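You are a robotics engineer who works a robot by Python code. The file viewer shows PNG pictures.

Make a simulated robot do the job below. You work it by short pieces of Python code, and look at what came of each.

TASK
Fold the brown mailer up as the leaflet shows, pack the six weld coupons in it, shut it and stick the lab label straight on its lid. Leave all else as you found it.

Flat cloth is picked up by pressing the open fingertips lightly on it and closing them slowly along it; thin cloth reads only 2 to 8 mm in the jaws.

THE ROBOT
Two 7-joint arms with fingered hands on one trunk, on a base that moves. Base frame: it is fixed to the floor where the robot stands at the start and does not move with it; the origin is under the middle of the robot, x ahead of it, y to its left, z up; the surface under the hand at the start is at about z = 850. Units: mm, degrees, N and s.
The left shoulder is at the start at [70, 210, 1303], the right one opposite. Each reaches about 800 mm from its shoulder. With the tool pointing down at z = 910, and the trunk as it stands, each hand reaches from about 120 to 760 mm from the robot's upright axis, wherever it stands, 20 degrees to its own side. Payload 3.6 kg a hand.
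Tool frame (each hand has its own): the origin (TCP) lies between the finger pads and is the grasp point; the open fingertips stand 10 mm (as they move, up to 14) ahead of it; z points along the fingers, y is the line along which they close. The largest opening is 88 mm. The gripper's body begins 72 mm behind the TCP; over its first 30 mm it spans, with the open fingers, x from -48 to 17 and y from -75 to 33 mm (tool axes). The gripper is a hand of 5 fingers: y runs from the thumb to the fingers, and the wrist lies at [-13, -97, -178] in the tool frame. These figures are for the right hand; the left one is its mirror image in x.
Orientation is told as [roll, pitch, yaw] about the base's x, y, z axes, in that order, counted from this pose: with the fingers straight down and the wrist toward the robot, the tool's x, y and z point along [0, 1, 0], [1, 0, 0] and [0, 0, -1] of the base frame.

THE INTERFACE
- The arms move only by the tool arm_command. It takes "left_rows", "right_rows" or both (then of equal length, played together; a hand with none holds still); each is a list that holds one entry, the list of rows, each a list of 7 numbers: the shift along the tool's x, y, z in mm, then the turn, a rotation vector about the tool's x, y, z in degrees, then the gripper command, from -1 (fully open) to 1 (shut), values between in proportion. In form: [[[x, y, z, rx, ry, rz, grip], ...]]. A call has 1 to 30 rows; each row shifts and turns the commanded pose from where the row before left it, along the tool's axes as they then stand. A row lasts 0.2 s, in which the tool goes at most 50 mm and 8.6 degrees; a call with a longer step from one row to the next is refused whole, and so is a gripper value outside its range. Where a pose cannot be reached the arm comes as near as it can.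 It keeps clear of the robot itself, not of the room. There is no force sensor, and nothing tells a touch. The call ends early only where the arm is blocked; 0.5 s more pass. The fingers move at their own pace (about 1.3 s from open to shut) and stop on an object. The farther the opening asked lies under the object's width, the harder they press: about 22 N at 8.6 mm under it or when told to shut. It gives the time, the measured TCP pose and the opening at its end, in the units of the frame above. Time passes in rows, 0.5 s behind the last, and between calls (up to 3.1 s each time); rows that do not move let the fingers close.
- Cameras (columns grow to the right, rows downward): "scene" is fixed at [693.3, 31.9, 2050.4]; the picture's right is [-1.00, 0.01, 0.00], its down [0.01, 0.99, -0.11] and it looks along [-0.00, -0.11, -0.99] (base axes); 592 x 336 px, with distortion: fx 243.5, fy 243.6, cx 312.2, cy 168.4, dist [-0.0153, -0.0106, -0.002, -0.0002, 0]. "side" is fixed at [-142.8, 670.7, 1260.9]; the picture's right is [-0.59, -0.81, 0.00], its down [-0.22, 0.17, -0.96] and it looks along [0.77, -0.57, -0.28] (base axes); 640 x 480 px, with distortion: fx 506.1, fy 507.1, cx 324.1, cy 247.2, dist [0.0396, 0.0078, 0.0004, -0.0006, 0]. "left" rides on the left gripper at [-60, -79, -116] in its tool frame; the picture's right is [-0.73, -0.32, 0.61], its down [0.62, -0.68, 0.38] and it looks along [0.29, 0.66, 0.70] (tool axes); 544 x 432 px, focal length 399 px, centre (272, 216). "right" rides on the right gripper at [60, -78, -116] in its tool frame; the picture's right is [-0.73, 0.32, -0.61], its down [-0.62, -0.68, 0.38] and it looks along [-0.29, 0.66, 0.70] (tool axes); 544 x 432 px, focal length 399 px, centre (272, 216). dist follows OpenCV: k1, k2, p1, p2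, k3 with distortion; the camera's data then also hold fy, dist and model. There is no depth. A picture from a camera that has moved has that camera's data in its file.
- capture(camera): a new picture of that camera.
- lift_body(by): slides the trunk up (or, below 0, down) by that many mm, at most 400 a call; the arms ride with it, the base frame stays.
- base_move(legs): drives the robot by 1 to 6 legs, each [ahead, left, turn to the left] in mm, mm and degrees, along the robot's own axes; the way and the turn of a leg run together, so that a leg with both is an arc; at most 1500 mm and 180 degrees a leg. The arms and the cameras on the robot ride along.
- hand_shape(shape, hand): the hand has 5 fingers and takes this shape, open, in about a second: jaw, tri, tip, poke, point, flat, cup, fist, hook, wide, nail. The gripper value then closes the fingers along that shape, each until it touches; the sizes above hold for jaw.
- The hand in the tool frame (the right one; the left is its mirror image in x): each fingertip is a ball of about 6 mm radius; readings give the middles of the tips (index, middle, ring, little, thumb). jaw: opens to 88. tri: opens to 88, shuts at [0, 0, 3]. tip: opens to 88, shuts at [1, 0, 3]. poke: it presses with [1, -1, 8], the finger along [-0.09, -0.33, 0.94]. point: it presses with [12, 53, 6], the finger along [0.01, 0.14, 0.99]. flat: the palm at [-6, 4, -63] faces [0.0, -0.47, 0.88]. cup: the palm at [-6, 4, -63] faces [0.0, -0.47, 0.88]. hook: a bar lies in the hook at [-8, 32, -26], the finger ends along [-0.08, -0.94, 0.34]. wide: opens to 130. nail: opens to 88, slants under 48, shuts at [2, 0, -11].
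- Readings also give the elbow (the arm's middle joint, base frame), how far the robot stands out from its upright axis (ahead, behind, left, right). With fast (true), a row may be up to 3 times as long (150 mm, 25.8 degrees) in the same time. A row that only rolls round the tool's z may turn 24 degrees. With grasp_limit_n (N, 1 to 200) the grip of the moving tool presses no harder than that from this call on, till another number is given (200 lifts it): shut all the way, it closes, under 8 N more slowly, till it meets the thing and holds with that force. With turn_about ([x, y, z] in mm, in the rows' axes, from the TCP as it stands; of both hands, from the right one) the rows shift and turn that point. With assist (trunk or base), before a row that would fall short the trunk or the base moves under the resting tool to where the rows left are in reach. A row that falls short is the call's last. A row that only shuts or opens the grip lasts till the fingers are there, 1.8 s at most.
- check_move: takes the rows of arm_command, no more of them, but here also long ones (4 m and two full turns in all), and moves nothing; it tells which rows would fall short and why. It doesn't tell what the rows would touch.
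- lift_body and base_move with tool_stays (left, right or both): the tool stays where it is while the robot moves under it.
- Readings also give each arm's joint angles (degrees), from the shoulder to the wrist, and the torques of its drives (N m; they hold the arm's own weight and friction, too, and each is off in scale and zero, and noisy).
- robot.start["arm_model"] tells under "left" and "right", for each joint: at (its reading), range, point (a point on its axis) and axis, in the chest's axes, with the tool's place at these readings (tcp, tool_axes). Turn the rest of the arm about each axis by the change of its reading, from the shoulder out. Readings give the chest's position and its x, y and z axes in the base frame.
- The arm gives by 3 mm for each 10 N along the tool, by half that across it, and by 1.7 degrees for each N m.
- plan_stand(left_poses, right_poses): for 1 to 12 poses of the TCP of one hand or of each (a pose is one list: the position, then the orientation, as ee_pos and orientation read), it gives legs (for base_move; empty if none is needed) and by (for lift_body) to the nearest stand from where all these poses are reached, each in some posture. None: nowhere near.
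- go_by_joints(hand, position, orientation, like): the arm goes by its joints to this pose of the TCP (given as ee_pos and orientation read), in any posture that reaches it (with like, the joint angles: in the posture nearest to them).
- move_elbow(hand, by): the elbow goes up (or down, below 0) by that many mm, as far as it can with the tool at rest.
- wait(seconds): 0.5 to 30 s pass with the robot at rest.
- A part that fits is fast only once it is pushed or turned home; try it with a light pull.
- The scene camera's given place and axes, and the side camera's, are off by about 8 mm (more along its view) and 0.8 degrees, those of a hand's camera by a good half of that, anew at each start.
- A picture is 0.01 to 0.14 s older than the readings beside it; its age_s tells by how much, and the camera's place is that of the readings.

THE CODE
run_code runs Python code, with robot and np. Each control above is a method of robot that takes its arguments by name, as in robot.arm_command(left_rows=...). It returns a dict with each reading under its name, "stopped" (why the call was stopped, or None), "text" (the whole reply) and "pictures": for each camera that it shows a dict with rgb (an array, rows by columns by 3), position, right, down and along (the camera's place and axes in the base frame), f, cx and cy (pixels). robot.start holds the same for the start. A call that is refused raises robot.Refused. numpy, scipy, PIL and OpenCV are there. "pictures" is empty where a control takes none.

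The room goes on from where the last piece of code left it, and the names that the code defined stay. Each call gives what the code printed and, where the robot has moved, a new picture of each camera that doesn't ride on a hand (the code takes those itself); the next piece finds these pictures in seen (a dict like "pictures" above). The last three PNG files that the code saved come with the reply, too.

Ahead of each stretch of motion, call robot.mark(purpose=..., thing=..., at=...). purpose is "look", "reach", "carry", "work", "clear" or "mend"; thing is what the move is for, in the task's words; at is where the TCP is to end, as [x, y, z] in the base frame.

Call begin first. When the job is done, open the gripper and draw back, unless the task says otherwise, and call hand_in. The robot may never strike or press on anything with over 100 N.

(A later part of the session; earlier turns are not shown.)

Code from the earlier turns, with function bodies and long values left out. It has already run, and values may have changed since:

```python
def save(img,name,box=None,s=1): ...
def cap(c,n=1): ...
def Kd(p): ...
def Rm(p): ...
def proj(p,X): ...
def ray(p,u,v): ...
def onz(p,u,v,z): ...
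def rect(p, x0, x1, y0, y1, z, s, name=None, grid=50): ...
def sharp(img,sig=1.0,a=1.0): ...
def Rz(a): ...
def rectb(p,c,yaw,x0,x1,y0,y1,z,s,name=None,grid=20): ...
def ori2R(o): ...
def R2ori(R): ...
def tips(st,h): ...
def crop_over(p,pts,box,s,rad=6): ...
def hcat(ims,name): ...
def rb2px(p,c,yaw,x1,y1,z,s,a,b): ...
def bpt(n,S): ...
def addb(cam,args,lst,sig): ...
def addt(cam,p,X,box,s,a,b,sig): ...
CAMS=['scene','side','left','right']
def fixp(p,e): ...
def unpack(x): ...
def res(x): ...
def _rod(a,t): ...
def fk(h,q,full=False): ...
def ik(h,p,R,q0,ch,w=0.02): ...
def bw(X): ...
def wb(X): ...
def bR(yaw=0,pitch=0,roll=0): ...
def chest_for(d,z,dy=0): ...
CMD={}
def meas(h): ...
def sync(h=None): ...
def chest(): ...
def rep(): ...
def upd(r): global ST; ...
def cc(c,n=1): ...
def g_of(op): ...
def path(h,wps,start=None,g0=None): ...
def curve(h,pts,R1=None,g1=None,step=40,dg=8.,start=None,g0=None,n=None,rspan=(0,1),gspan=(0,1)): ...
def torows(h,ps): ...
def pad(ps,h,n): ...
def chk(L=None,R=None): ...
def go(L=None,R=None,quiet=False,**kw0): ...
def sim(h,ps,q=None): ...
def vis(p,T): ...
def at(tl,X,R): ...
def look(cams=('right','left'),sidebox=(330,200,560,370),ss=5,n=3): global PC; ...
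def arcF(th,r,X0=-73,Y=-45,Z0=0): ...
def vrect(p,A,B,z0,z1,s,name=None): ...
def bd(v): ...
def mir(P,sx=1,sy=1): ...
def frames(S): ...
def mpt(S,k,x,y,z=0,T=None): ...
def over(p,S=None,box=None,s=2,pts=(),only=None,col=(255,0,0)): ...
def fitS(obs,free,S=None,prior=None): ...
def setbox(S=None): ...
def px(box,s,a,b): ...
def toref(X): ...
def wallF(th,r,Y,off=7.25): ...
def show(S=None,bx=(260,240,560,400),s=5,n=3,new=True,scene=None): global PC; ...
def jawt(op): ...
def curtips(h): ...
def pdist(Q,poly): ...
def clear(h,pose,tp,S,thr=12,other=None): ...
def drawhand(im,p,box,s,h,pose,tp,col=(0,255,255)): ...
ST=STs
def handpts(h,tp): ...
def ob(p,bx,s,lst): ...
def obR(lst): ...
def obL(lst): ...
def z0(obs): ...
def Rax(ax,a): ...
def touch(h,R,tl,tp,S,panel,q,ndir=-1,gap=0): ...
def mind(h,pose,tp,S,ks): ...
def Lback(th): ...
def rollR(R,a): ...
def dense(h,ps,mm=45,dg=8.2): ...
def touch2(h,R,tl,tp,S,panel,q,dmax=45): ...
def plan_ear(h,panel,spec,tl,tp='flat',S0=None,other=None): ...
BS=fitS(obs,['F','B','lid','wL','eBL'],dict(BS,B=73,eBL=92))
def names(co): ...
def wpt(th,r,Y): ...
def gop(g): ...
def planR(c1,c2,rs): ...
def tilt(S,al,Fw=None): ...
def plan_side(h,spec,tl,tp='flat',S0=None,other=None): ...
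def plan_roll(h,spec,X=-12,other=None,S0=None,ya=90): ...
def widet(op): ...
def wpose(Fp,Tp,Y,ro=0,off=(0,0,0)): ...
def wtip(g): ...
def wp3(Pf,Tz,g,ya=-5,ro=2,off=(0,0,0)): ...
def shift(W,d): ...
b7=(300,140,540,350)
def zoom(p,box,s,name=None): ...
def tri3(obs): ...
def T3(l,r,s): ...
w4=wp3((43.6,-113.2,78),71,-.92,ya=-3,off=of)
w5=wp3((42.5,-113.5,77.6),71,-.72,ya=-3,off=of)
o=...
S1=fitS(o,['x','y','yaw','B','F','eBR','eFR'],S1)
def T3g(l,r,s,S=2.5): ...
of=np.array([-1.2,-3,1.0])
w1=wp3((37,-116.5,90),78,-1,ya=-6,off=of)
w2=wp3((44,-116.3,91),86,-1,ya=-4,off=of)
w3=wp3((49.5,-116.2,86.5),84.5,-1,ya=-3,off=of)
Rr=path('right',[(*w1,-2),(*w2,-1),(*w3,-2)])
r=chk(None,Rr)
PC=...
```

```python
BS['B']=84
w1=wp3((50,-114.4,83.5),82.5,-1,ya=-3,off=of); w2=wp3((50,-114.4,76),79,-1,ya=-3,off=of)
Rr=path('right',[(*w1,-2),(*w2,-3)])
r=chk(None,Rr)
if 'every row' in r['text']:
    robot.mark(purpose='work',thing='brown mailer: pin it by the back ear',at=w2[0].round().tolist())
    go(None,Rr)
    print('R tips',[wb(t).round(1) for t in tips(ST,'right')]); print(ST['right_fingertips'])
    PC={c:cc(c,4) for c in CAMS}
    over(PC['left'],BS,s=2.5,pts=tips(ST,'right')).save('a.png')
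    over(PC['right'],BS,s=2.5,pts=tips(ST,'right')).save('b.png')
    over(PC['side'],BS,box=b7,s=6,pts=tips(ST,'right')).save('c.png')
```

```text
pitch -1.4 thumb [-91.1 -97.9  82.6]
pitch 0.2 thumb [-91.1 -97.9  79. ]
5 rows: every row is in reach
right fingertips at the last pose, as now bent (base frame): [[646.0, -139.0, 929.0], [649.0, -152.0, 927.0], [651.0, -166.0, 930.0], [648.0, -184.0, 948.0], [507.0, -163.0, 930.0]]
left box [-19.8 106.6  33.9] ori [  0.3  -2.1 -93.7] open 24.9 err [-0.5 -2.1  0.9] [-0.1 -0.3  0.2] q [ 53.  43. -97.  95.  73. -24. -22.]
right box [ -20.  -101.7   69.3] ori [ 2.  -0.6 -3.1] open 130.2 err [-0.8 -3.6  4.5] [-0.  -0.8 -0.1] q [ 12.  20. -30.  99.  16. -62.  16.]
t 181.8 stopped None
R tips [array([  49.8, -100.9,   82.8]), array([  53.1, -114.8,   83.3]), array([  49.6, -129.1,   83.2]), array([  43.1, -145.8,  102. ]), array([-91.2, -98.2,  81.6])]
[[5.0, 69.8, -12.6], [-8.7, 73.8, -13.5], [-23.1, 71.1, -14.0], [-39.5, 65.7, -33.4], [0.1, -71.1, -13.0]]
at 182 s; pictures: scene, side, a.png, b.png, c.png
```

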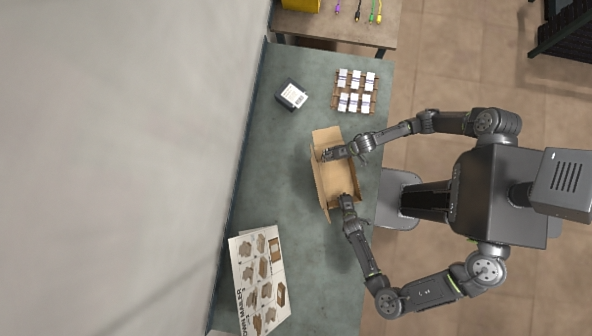

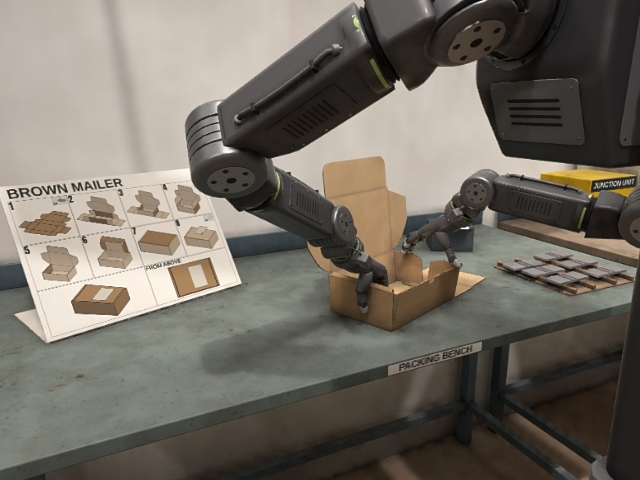

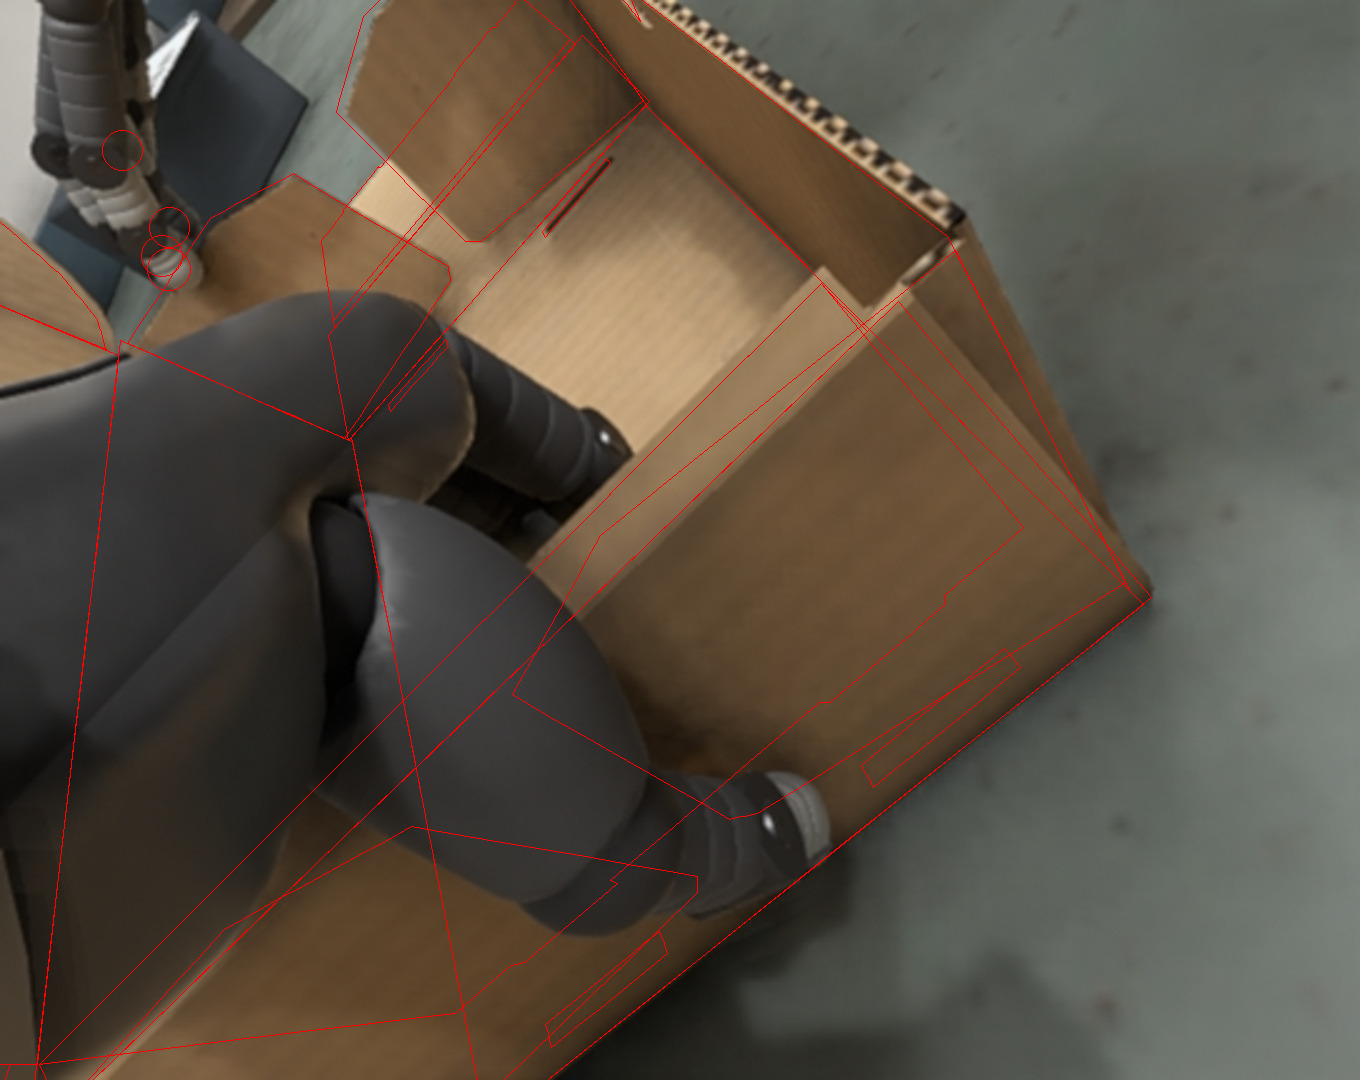

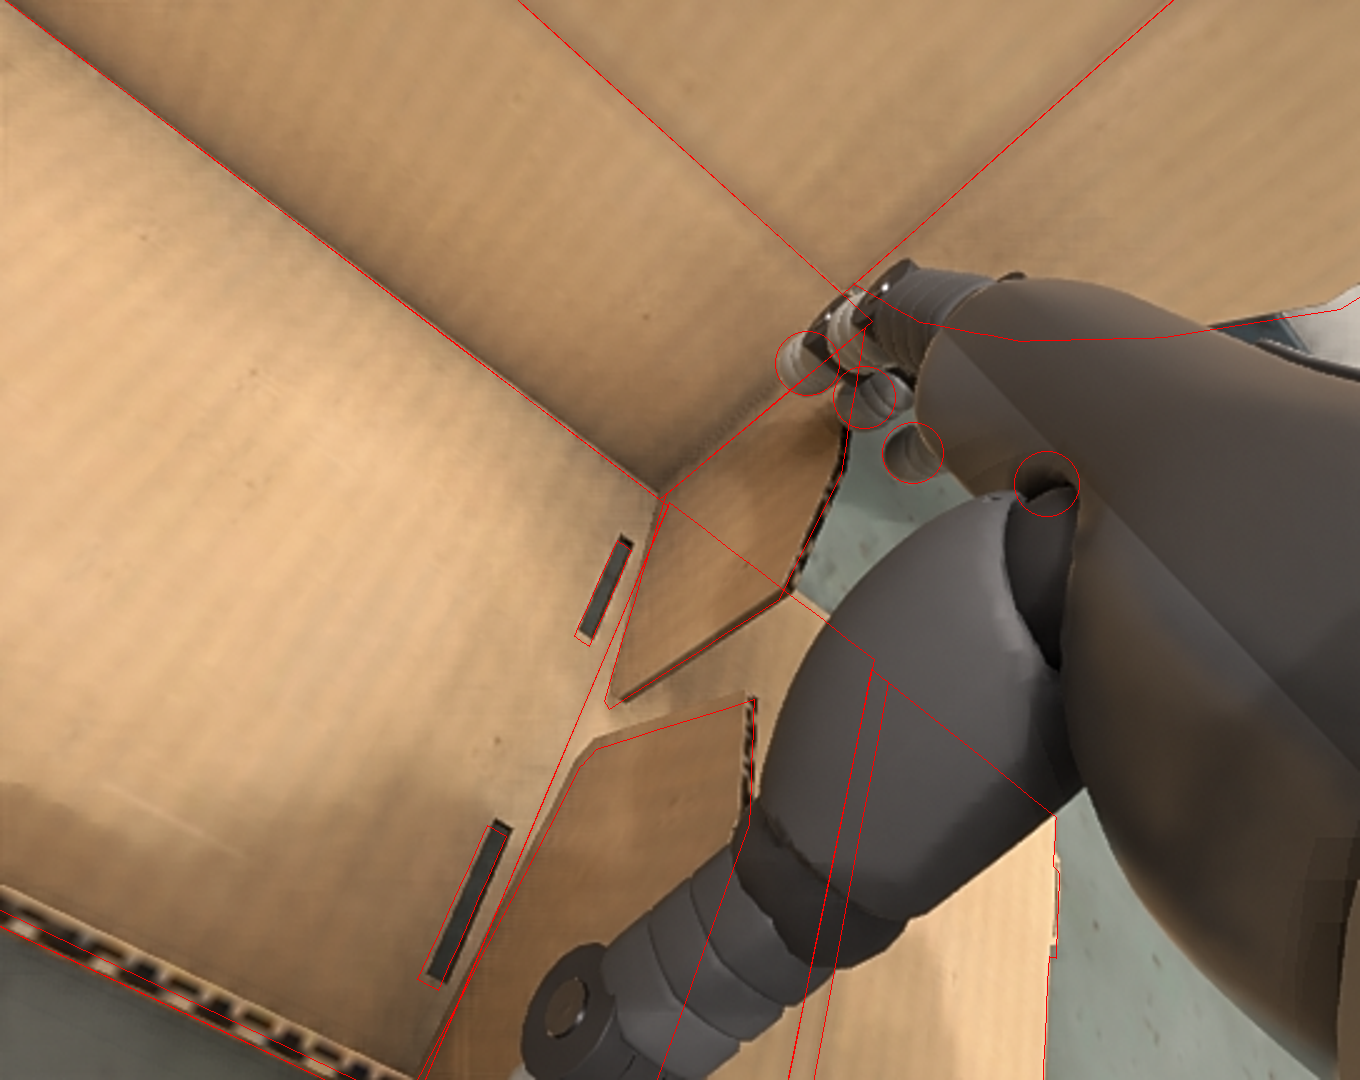

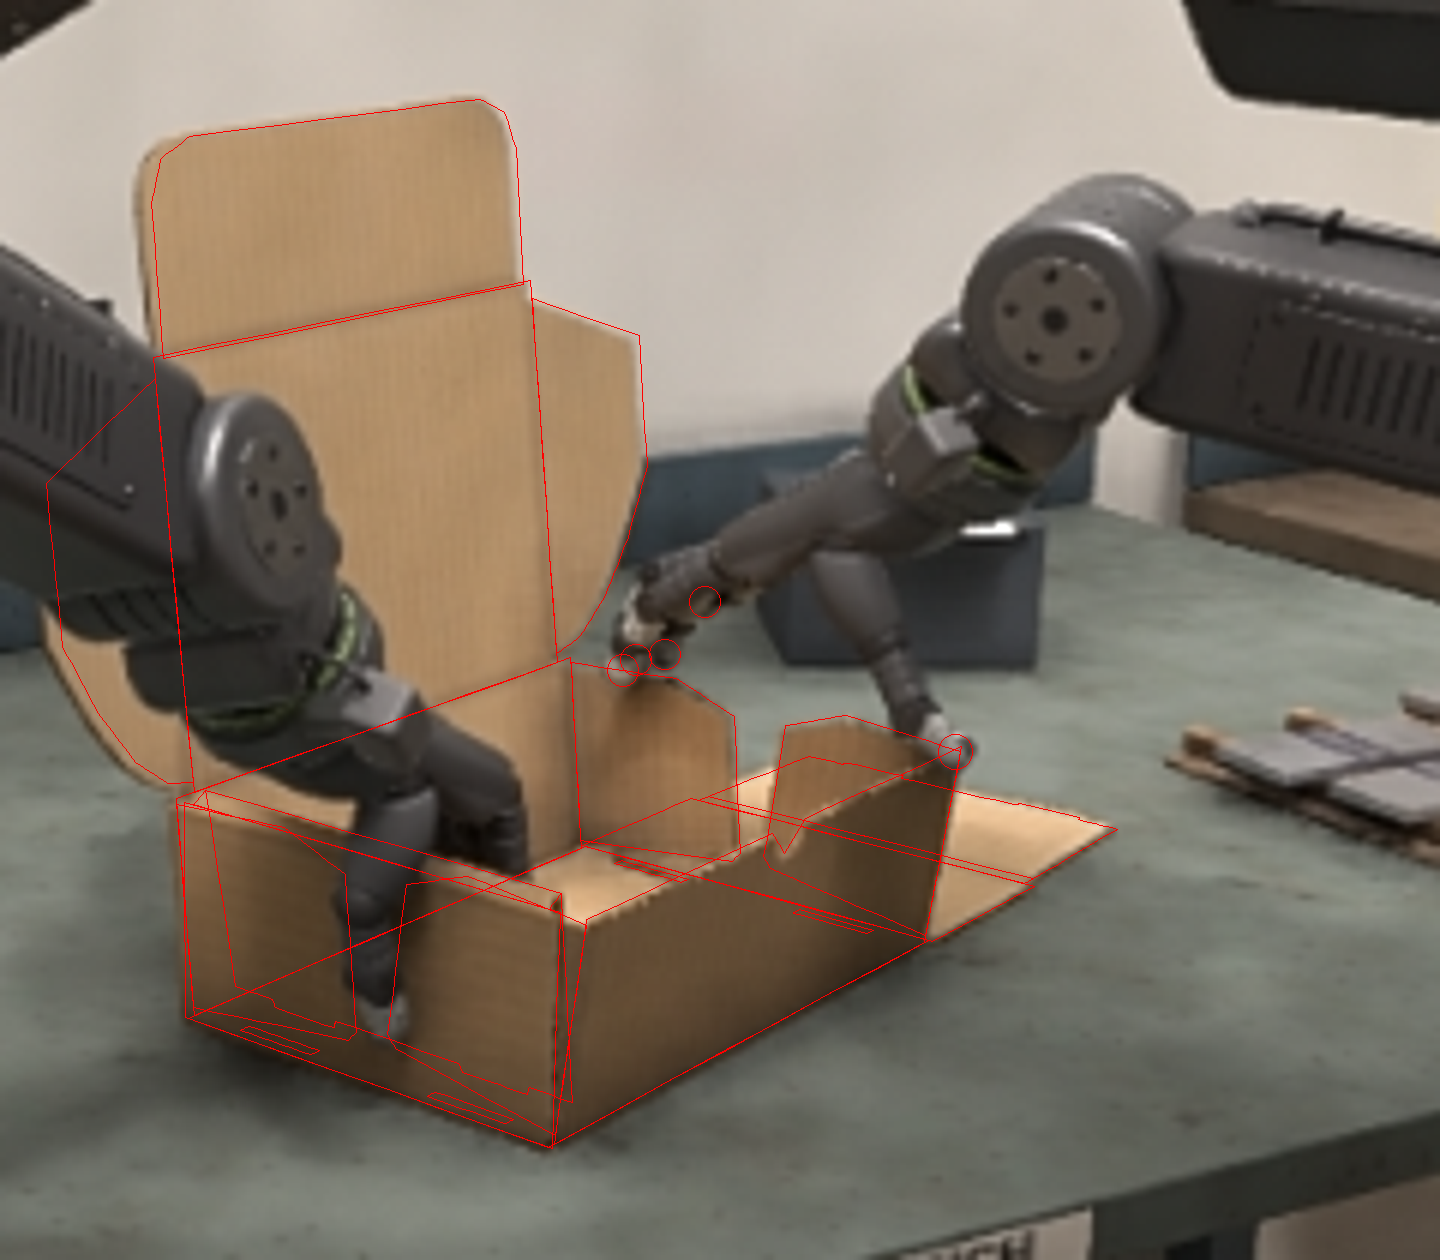

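```python
w1=wp3((45.5,-114.6,75),78.3,-.85,ya=-3,off=of); w2=wp3((41,-114.6,73.8),77.5,-.70,ya=-3,off=of)
Rr=path('right',[(*w1,-3),(*w2,-3)])
r=chk(None,Rr)
if 'every row' in r['text']:
    robot.mark(purpose='work',thing='brown mailer: draw front and back wall upright',at=w2[0].round().tolist())
    go(None,Rr)
    print('R tips',[wb(t).round(1) for t in tips(ST,'right')]); print(ST['right_fingertips'])
    PC={c:cc(c,4) for c in CAMS}
    S2=dict(BS); S2['F']=S2['B']=89
    over(PC['left'],S2,s=2.5,pts=tips(ST,'right')).save('a.png')
    over(PC['right'],S2,s=2.5,pts=tips(ST,'right')).save('b.png')
    over(PC['side'],S2,box=b7,s=6,pts=tips(ST,'right')).save('c.png')
```

```text
pitch 0.6 thumb [-86.4 -98.4  78.3]
pitch 1.2 thumb [-81.6 -98.7  77.6]
6 rows: every row is in reach
right fingertips at the last pose, as now bent (base frame): [[646.0, -140.0, 933.0], [652.0, -153.0, 933.0], [651.0, -167.0, 933.0], [649.0, -184.0, 952.0], [508.0, -164.0, 937.0]]
left box [-19.7 106.5  33.9] ori [  0.3  -2.1 -93.7] open 24.9 err [-0.4 -2.1  0.9] [-0.1 -0.3  0.2] q [ 53.  43. -97.  95.  72. -24. -22.]
right box [ -18.7 -102.5   73.7] ori [ 2.1  0.9 -3.1] open 121.8 err [ 0.2 -3.5  3.9] [ 0.1 -0.3 -0.1] q [ 13.  20. -30.  99.  17. -65.  16.]
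t 183.7 stopped None
R tips [array([  45.5, -101.2,   81. ]), array([  49.4, -116.2,   82.6]), array([  42.1, -129.1,   78.9]), array([  38.4, -142.5,   96.7]), array([-82.9, -99.6,  82.3])]
[[5.0, 63.9, -8.1], [-9.7, 68.6, -10.3], [-23.1, 62.1, -7.0], [-36.0, 58.8, -25.3], [-0.3, -64.4, -7.6]]
at 184 s; pictures: scene, side, a.png, b.png, c.png
```

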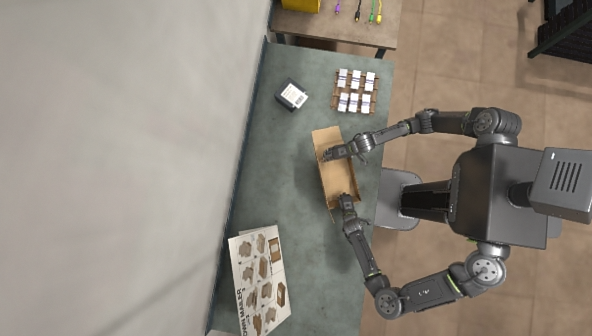

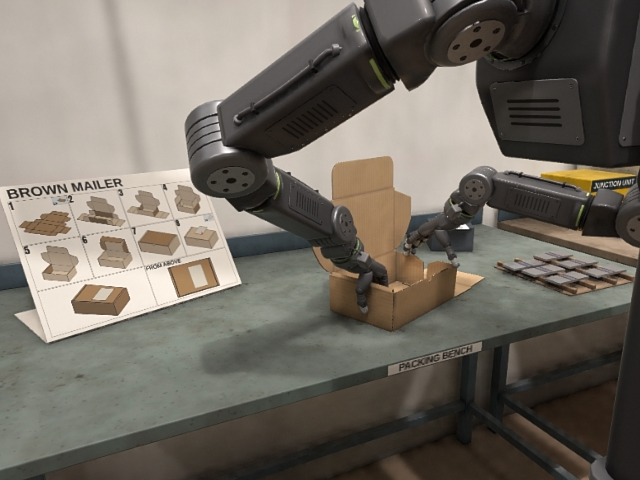

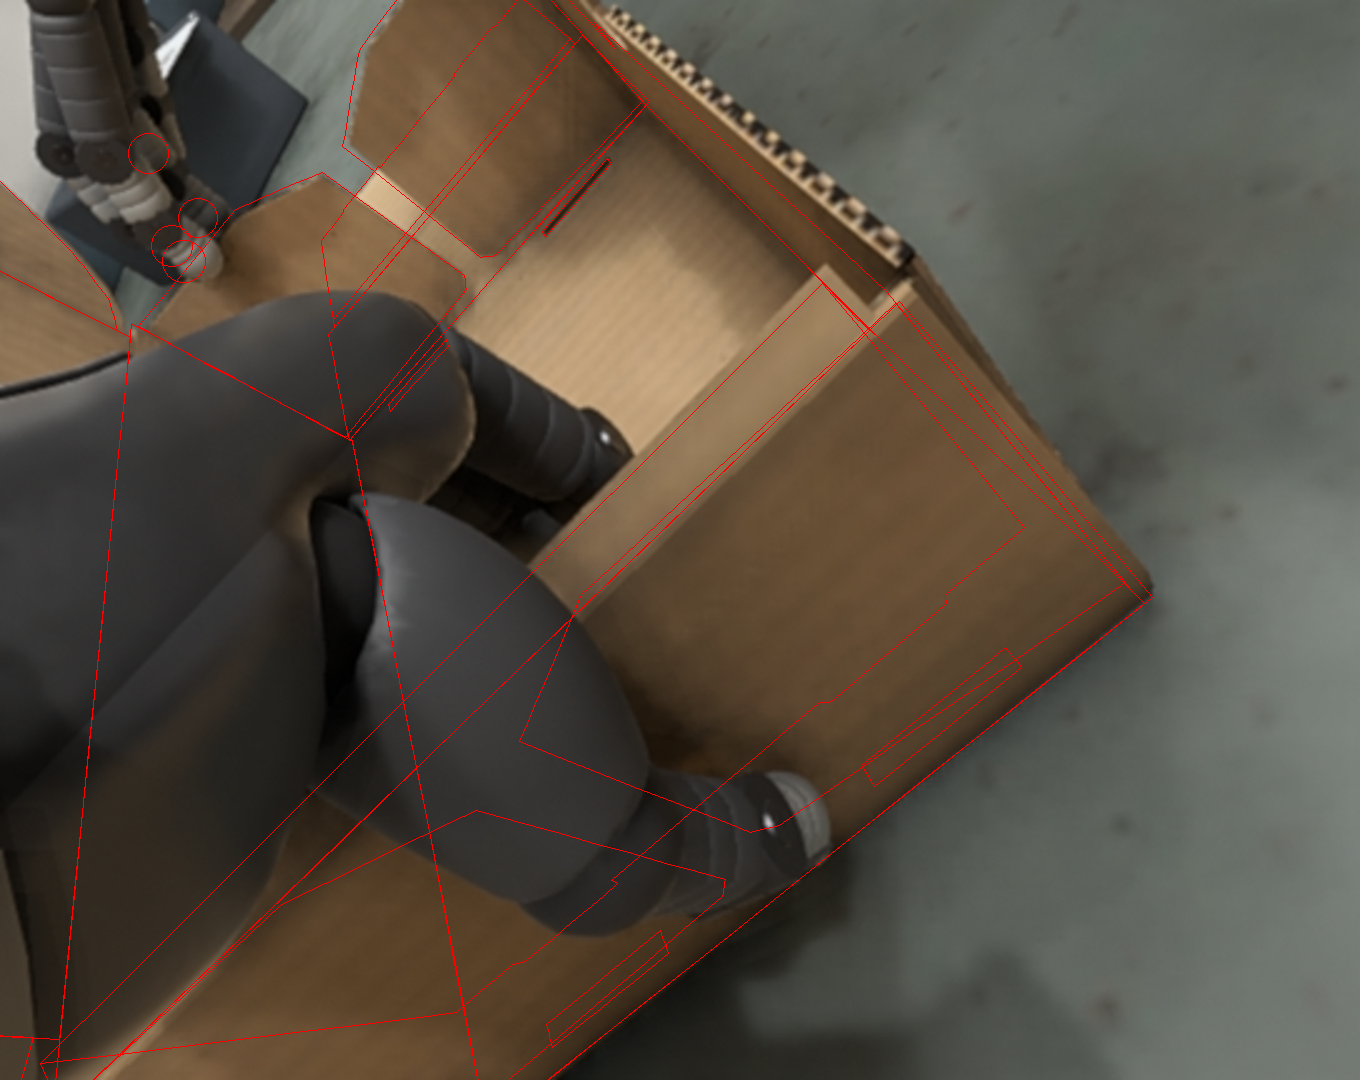

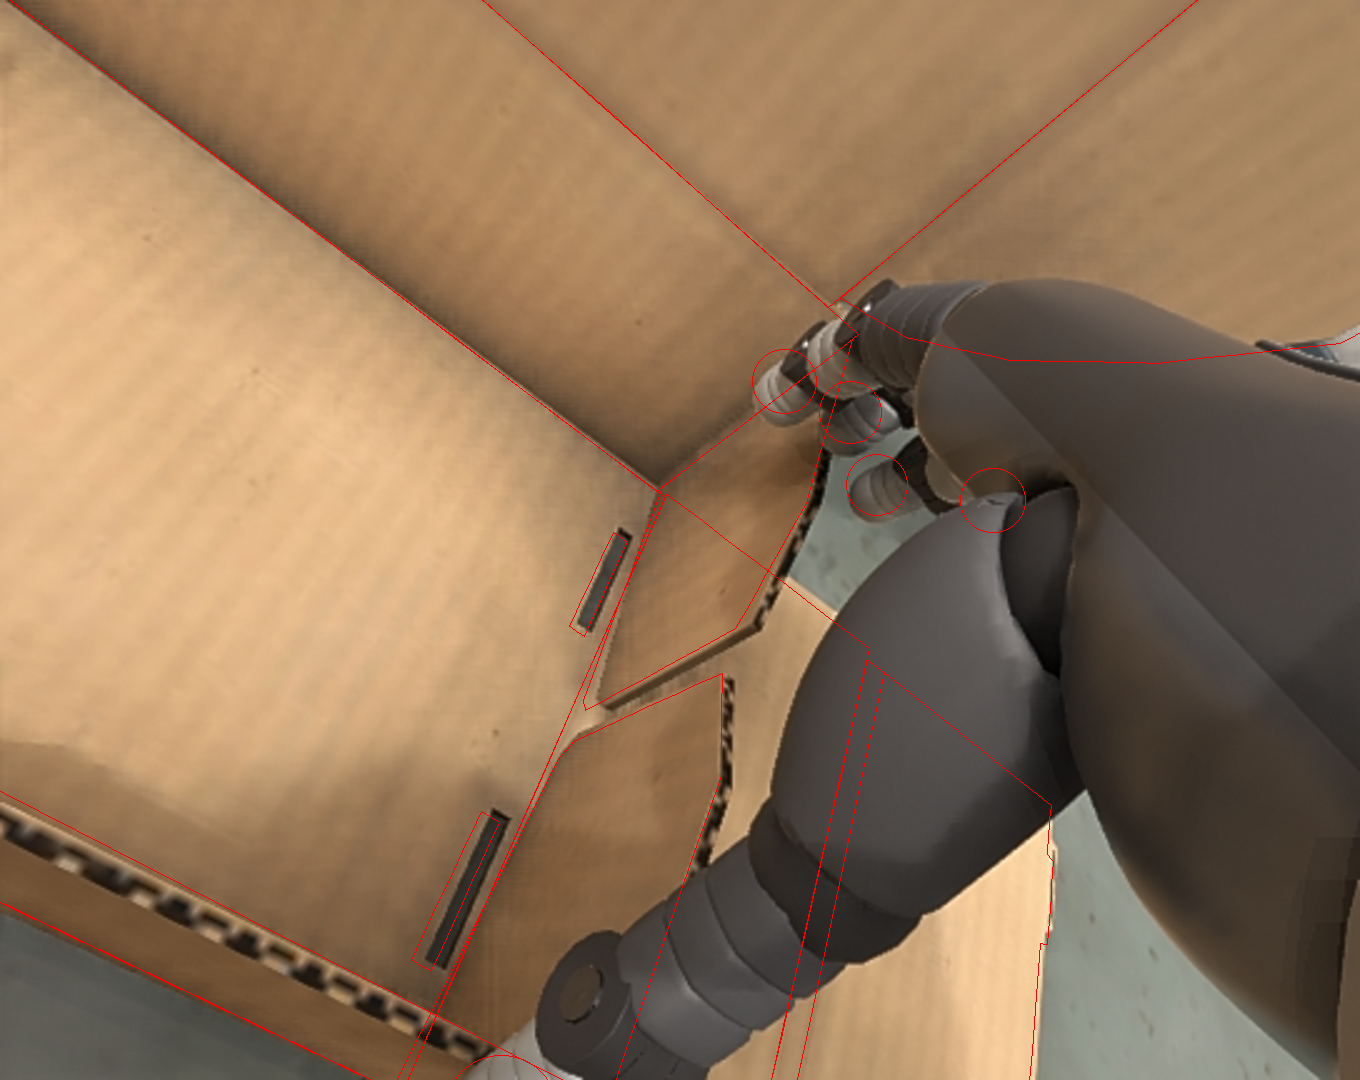

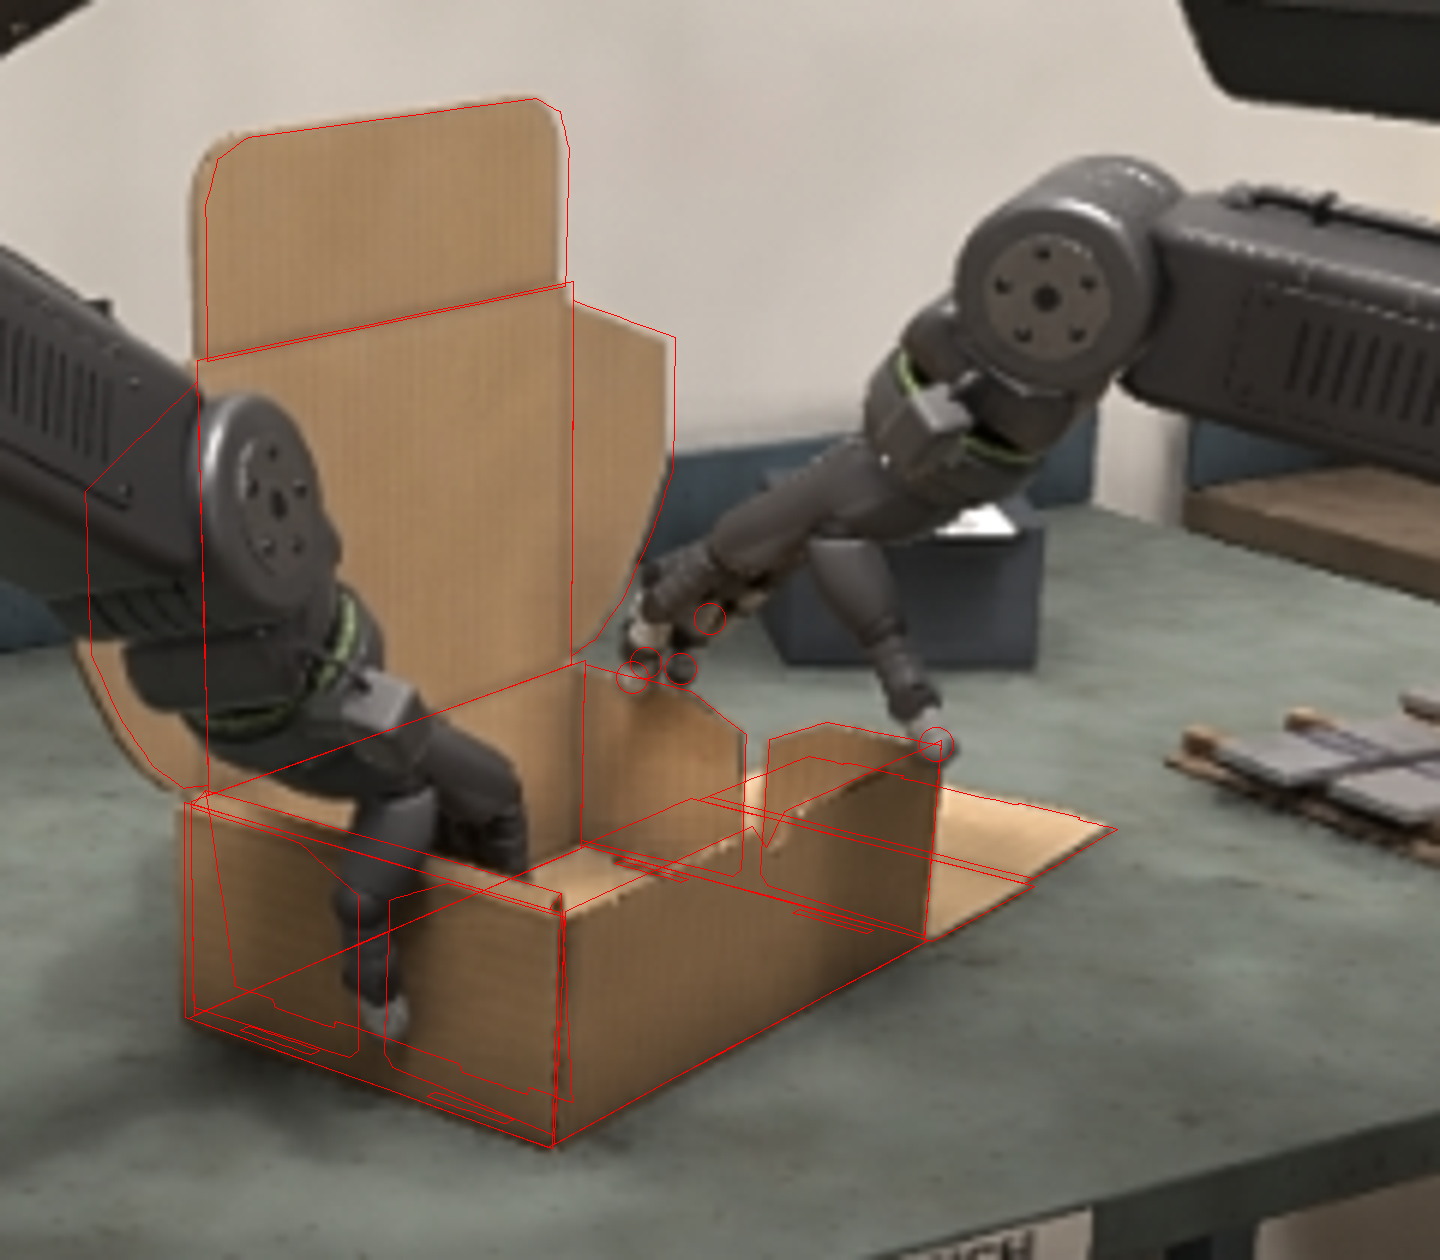

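```python
print(wb(CMD['left'][0]))
Ll=path('left',[(bw((-19.3,111,33)),bR(-90,-2),g_of(19),-2),(bw((-19.3,115,33)),None,g_of(9),-4),(None,None,1,-3)])
r=chk(Ll,None)
if 'every row' in r['text']:
    robot.mark(purpose='work',thing='brown mailer: lock the left side wall',at=Ll[-1][0].round().tolist())
    go(Ll,None)
    print('R tips',[wb(t).round(1) for t in tips(ST,'right')]); print('L tips',[wb(t).round(1) for t in tips(ST,'left')])
    PC={c:cc(c,4) for c in CAMS}
    S2.update(sL=90,iL=90)
    over(PC['left'],S2,s=2.5).save('a.png')
    over(PC['right'],S2,s=2.5,pts=tips(ST,'right')).save('b.png')
    zoom(PC['side'],b7,6,'c.png')
```

```text
[-19.3 108.7  33. ]
9 rows: every row is in reach
left fingertips at the last pose, as now bent (base frame): [[536.0, 41.0, 880.0], [550.0, 44.0, 881.0], [563.0, 49.0, 883.0], [576.0, 53.0, 895.0], [534.0, 79.0, 881.0]]
left box [-19.3 112.6  32.5] ori [  0.3  -2.  -90.2] open 8.4 err [-0.  -2.4 -0.5] [-0.  -0.3 -0.2] q [ 51.  44. -96.  96.  66. -24. -15.]
right box [ -18.3 -102.1   73.6] ori [ 2.2  0.8 -3. ] open 120.0 err [ 0.7 -3.2  3.8] [ 0.2 -0.4  0. ] q [ 13.  20. -30.  99.  17. -65.  15.]
t 185.9 stopped None
R tips [array([  43.2, -100. ,   79.1]), array([  49.1, -115.4,   80.8]), array([  41. , -128.8,   76.7]), array([  37.4, -141.8,   94.4]), array([-80. , -99.8,  80.3])]
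L tips [array([-28.3, 103.3,  30. ]), array([ -9.8, 103.7,  30.7]), array([  3.6, 104.9,  33.6]), array([ 15. , 104.2,  44.3]), array([-20.6, 119.4,  31.8])]
at 186 s; pictures: scene, side, a.png, b.png, c.png
```

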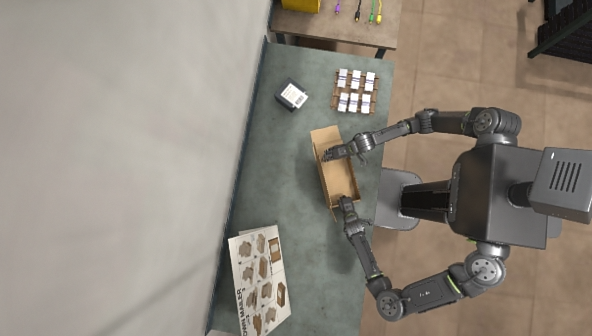

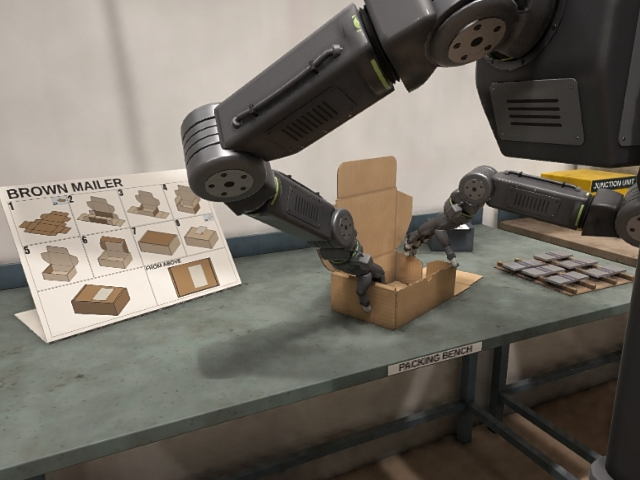

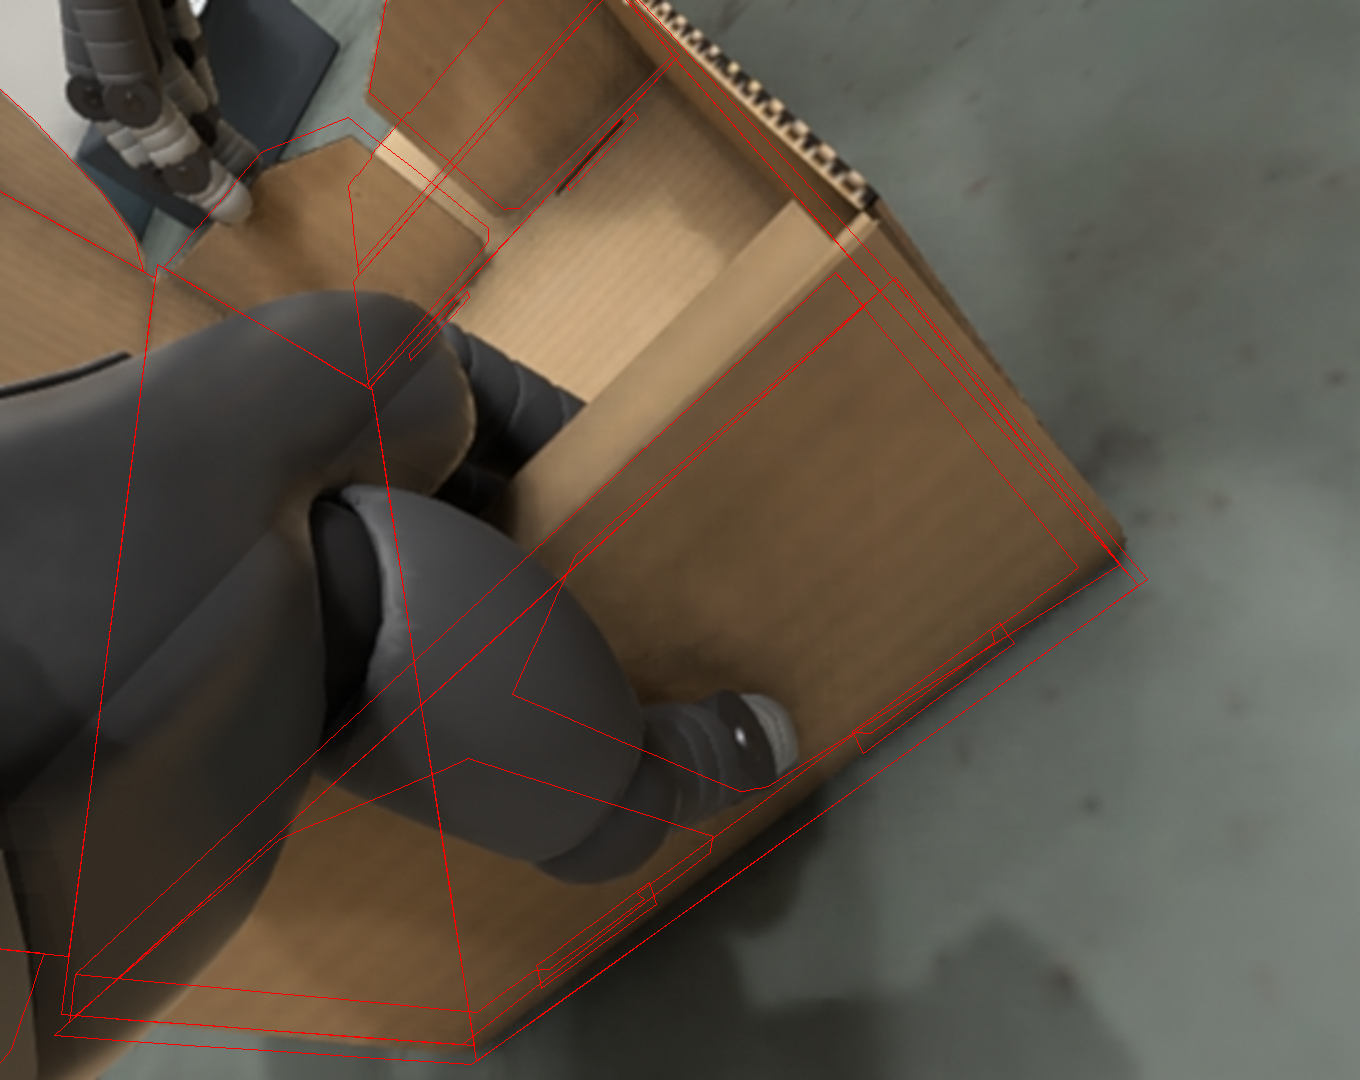

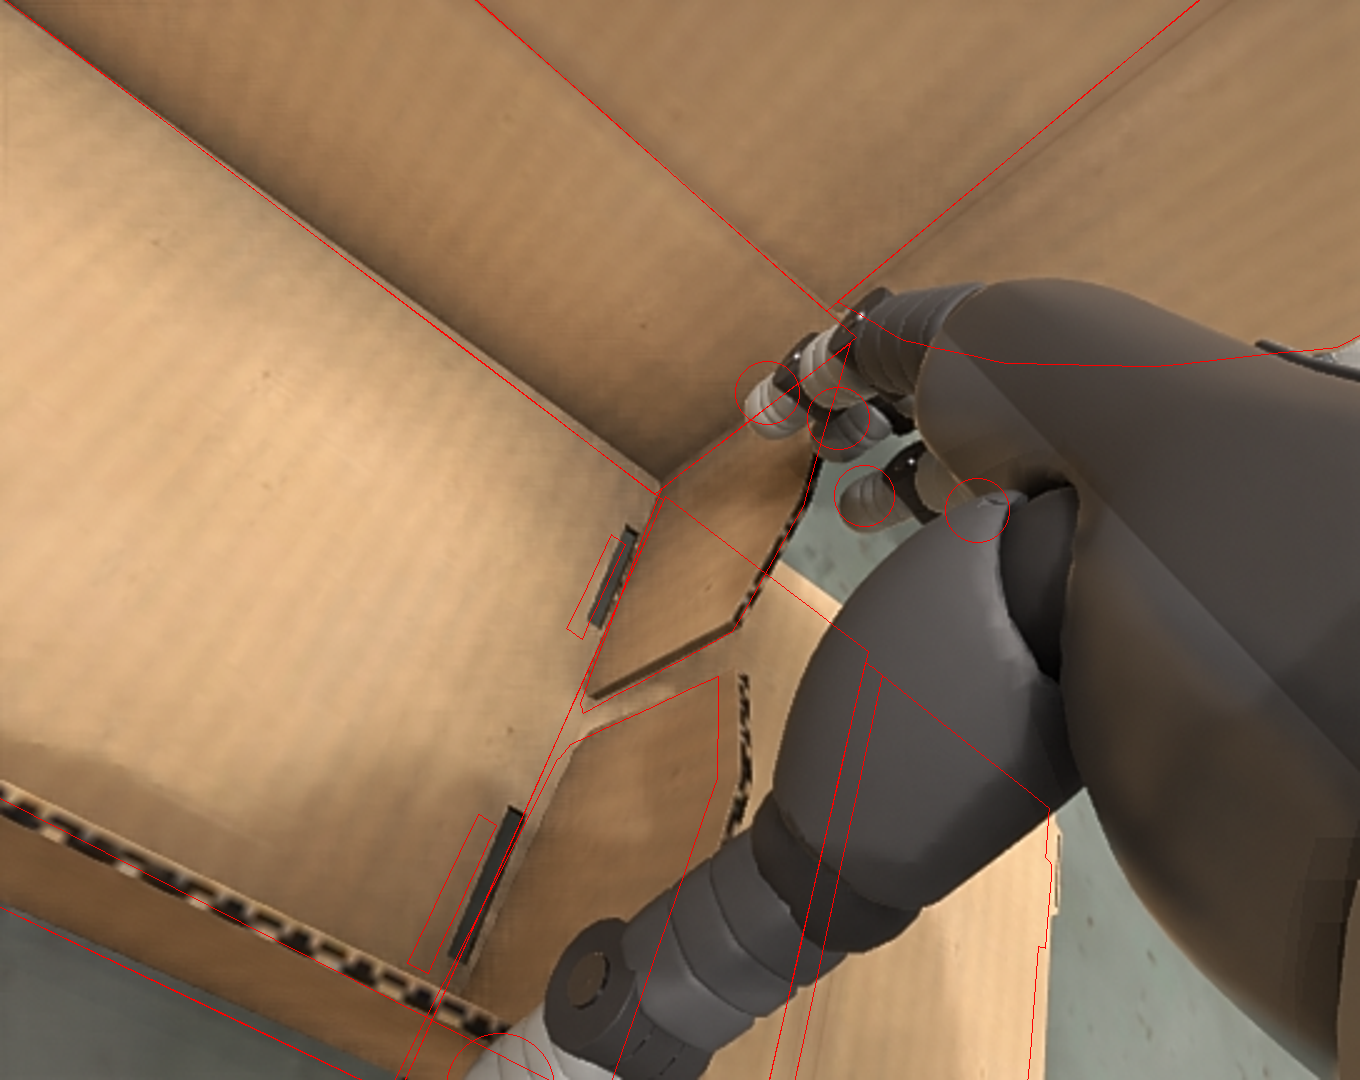

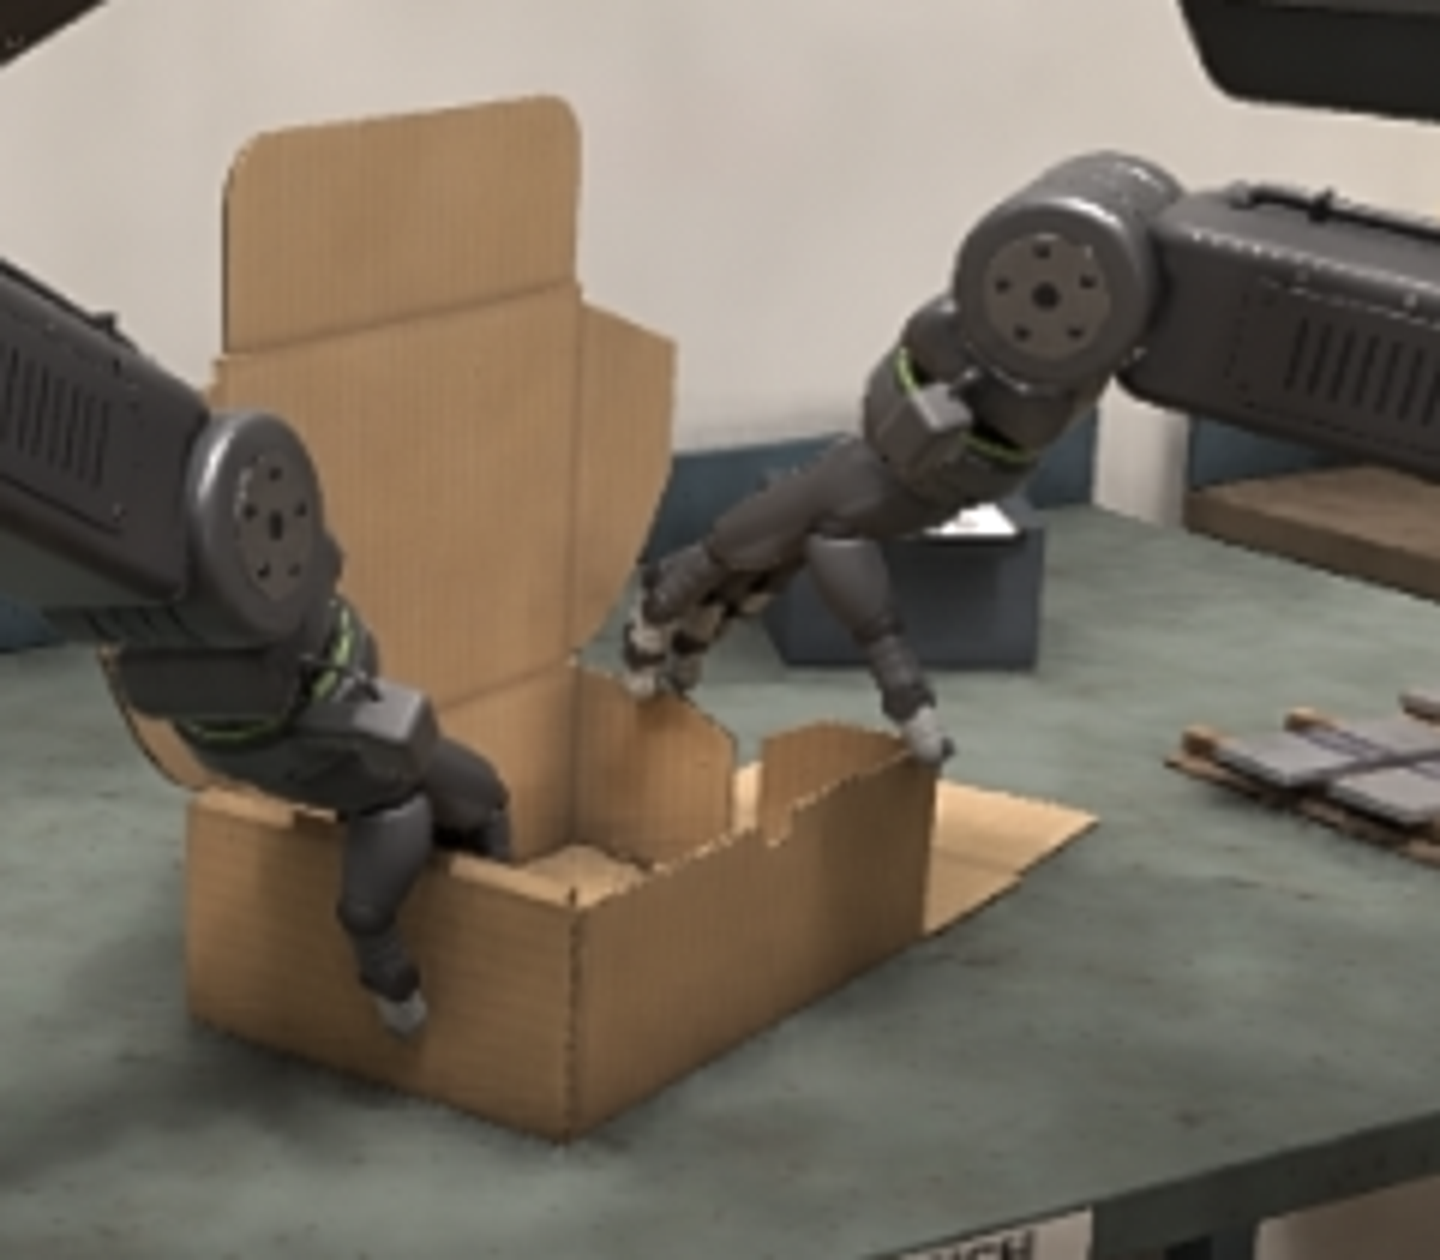

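```python
PC={c:cc(c,8) for c in CAMS}
zoom(PC['left'],(270,40,400,140),10,'a.png')
zoom(PC['side'],(322,255,412,340),14,'b.png')
zoom(PC['scene'],(305,165,375,230),16,'c.png')
```

```text
at 186 s; pictures: a.png, b.png, c.png
```

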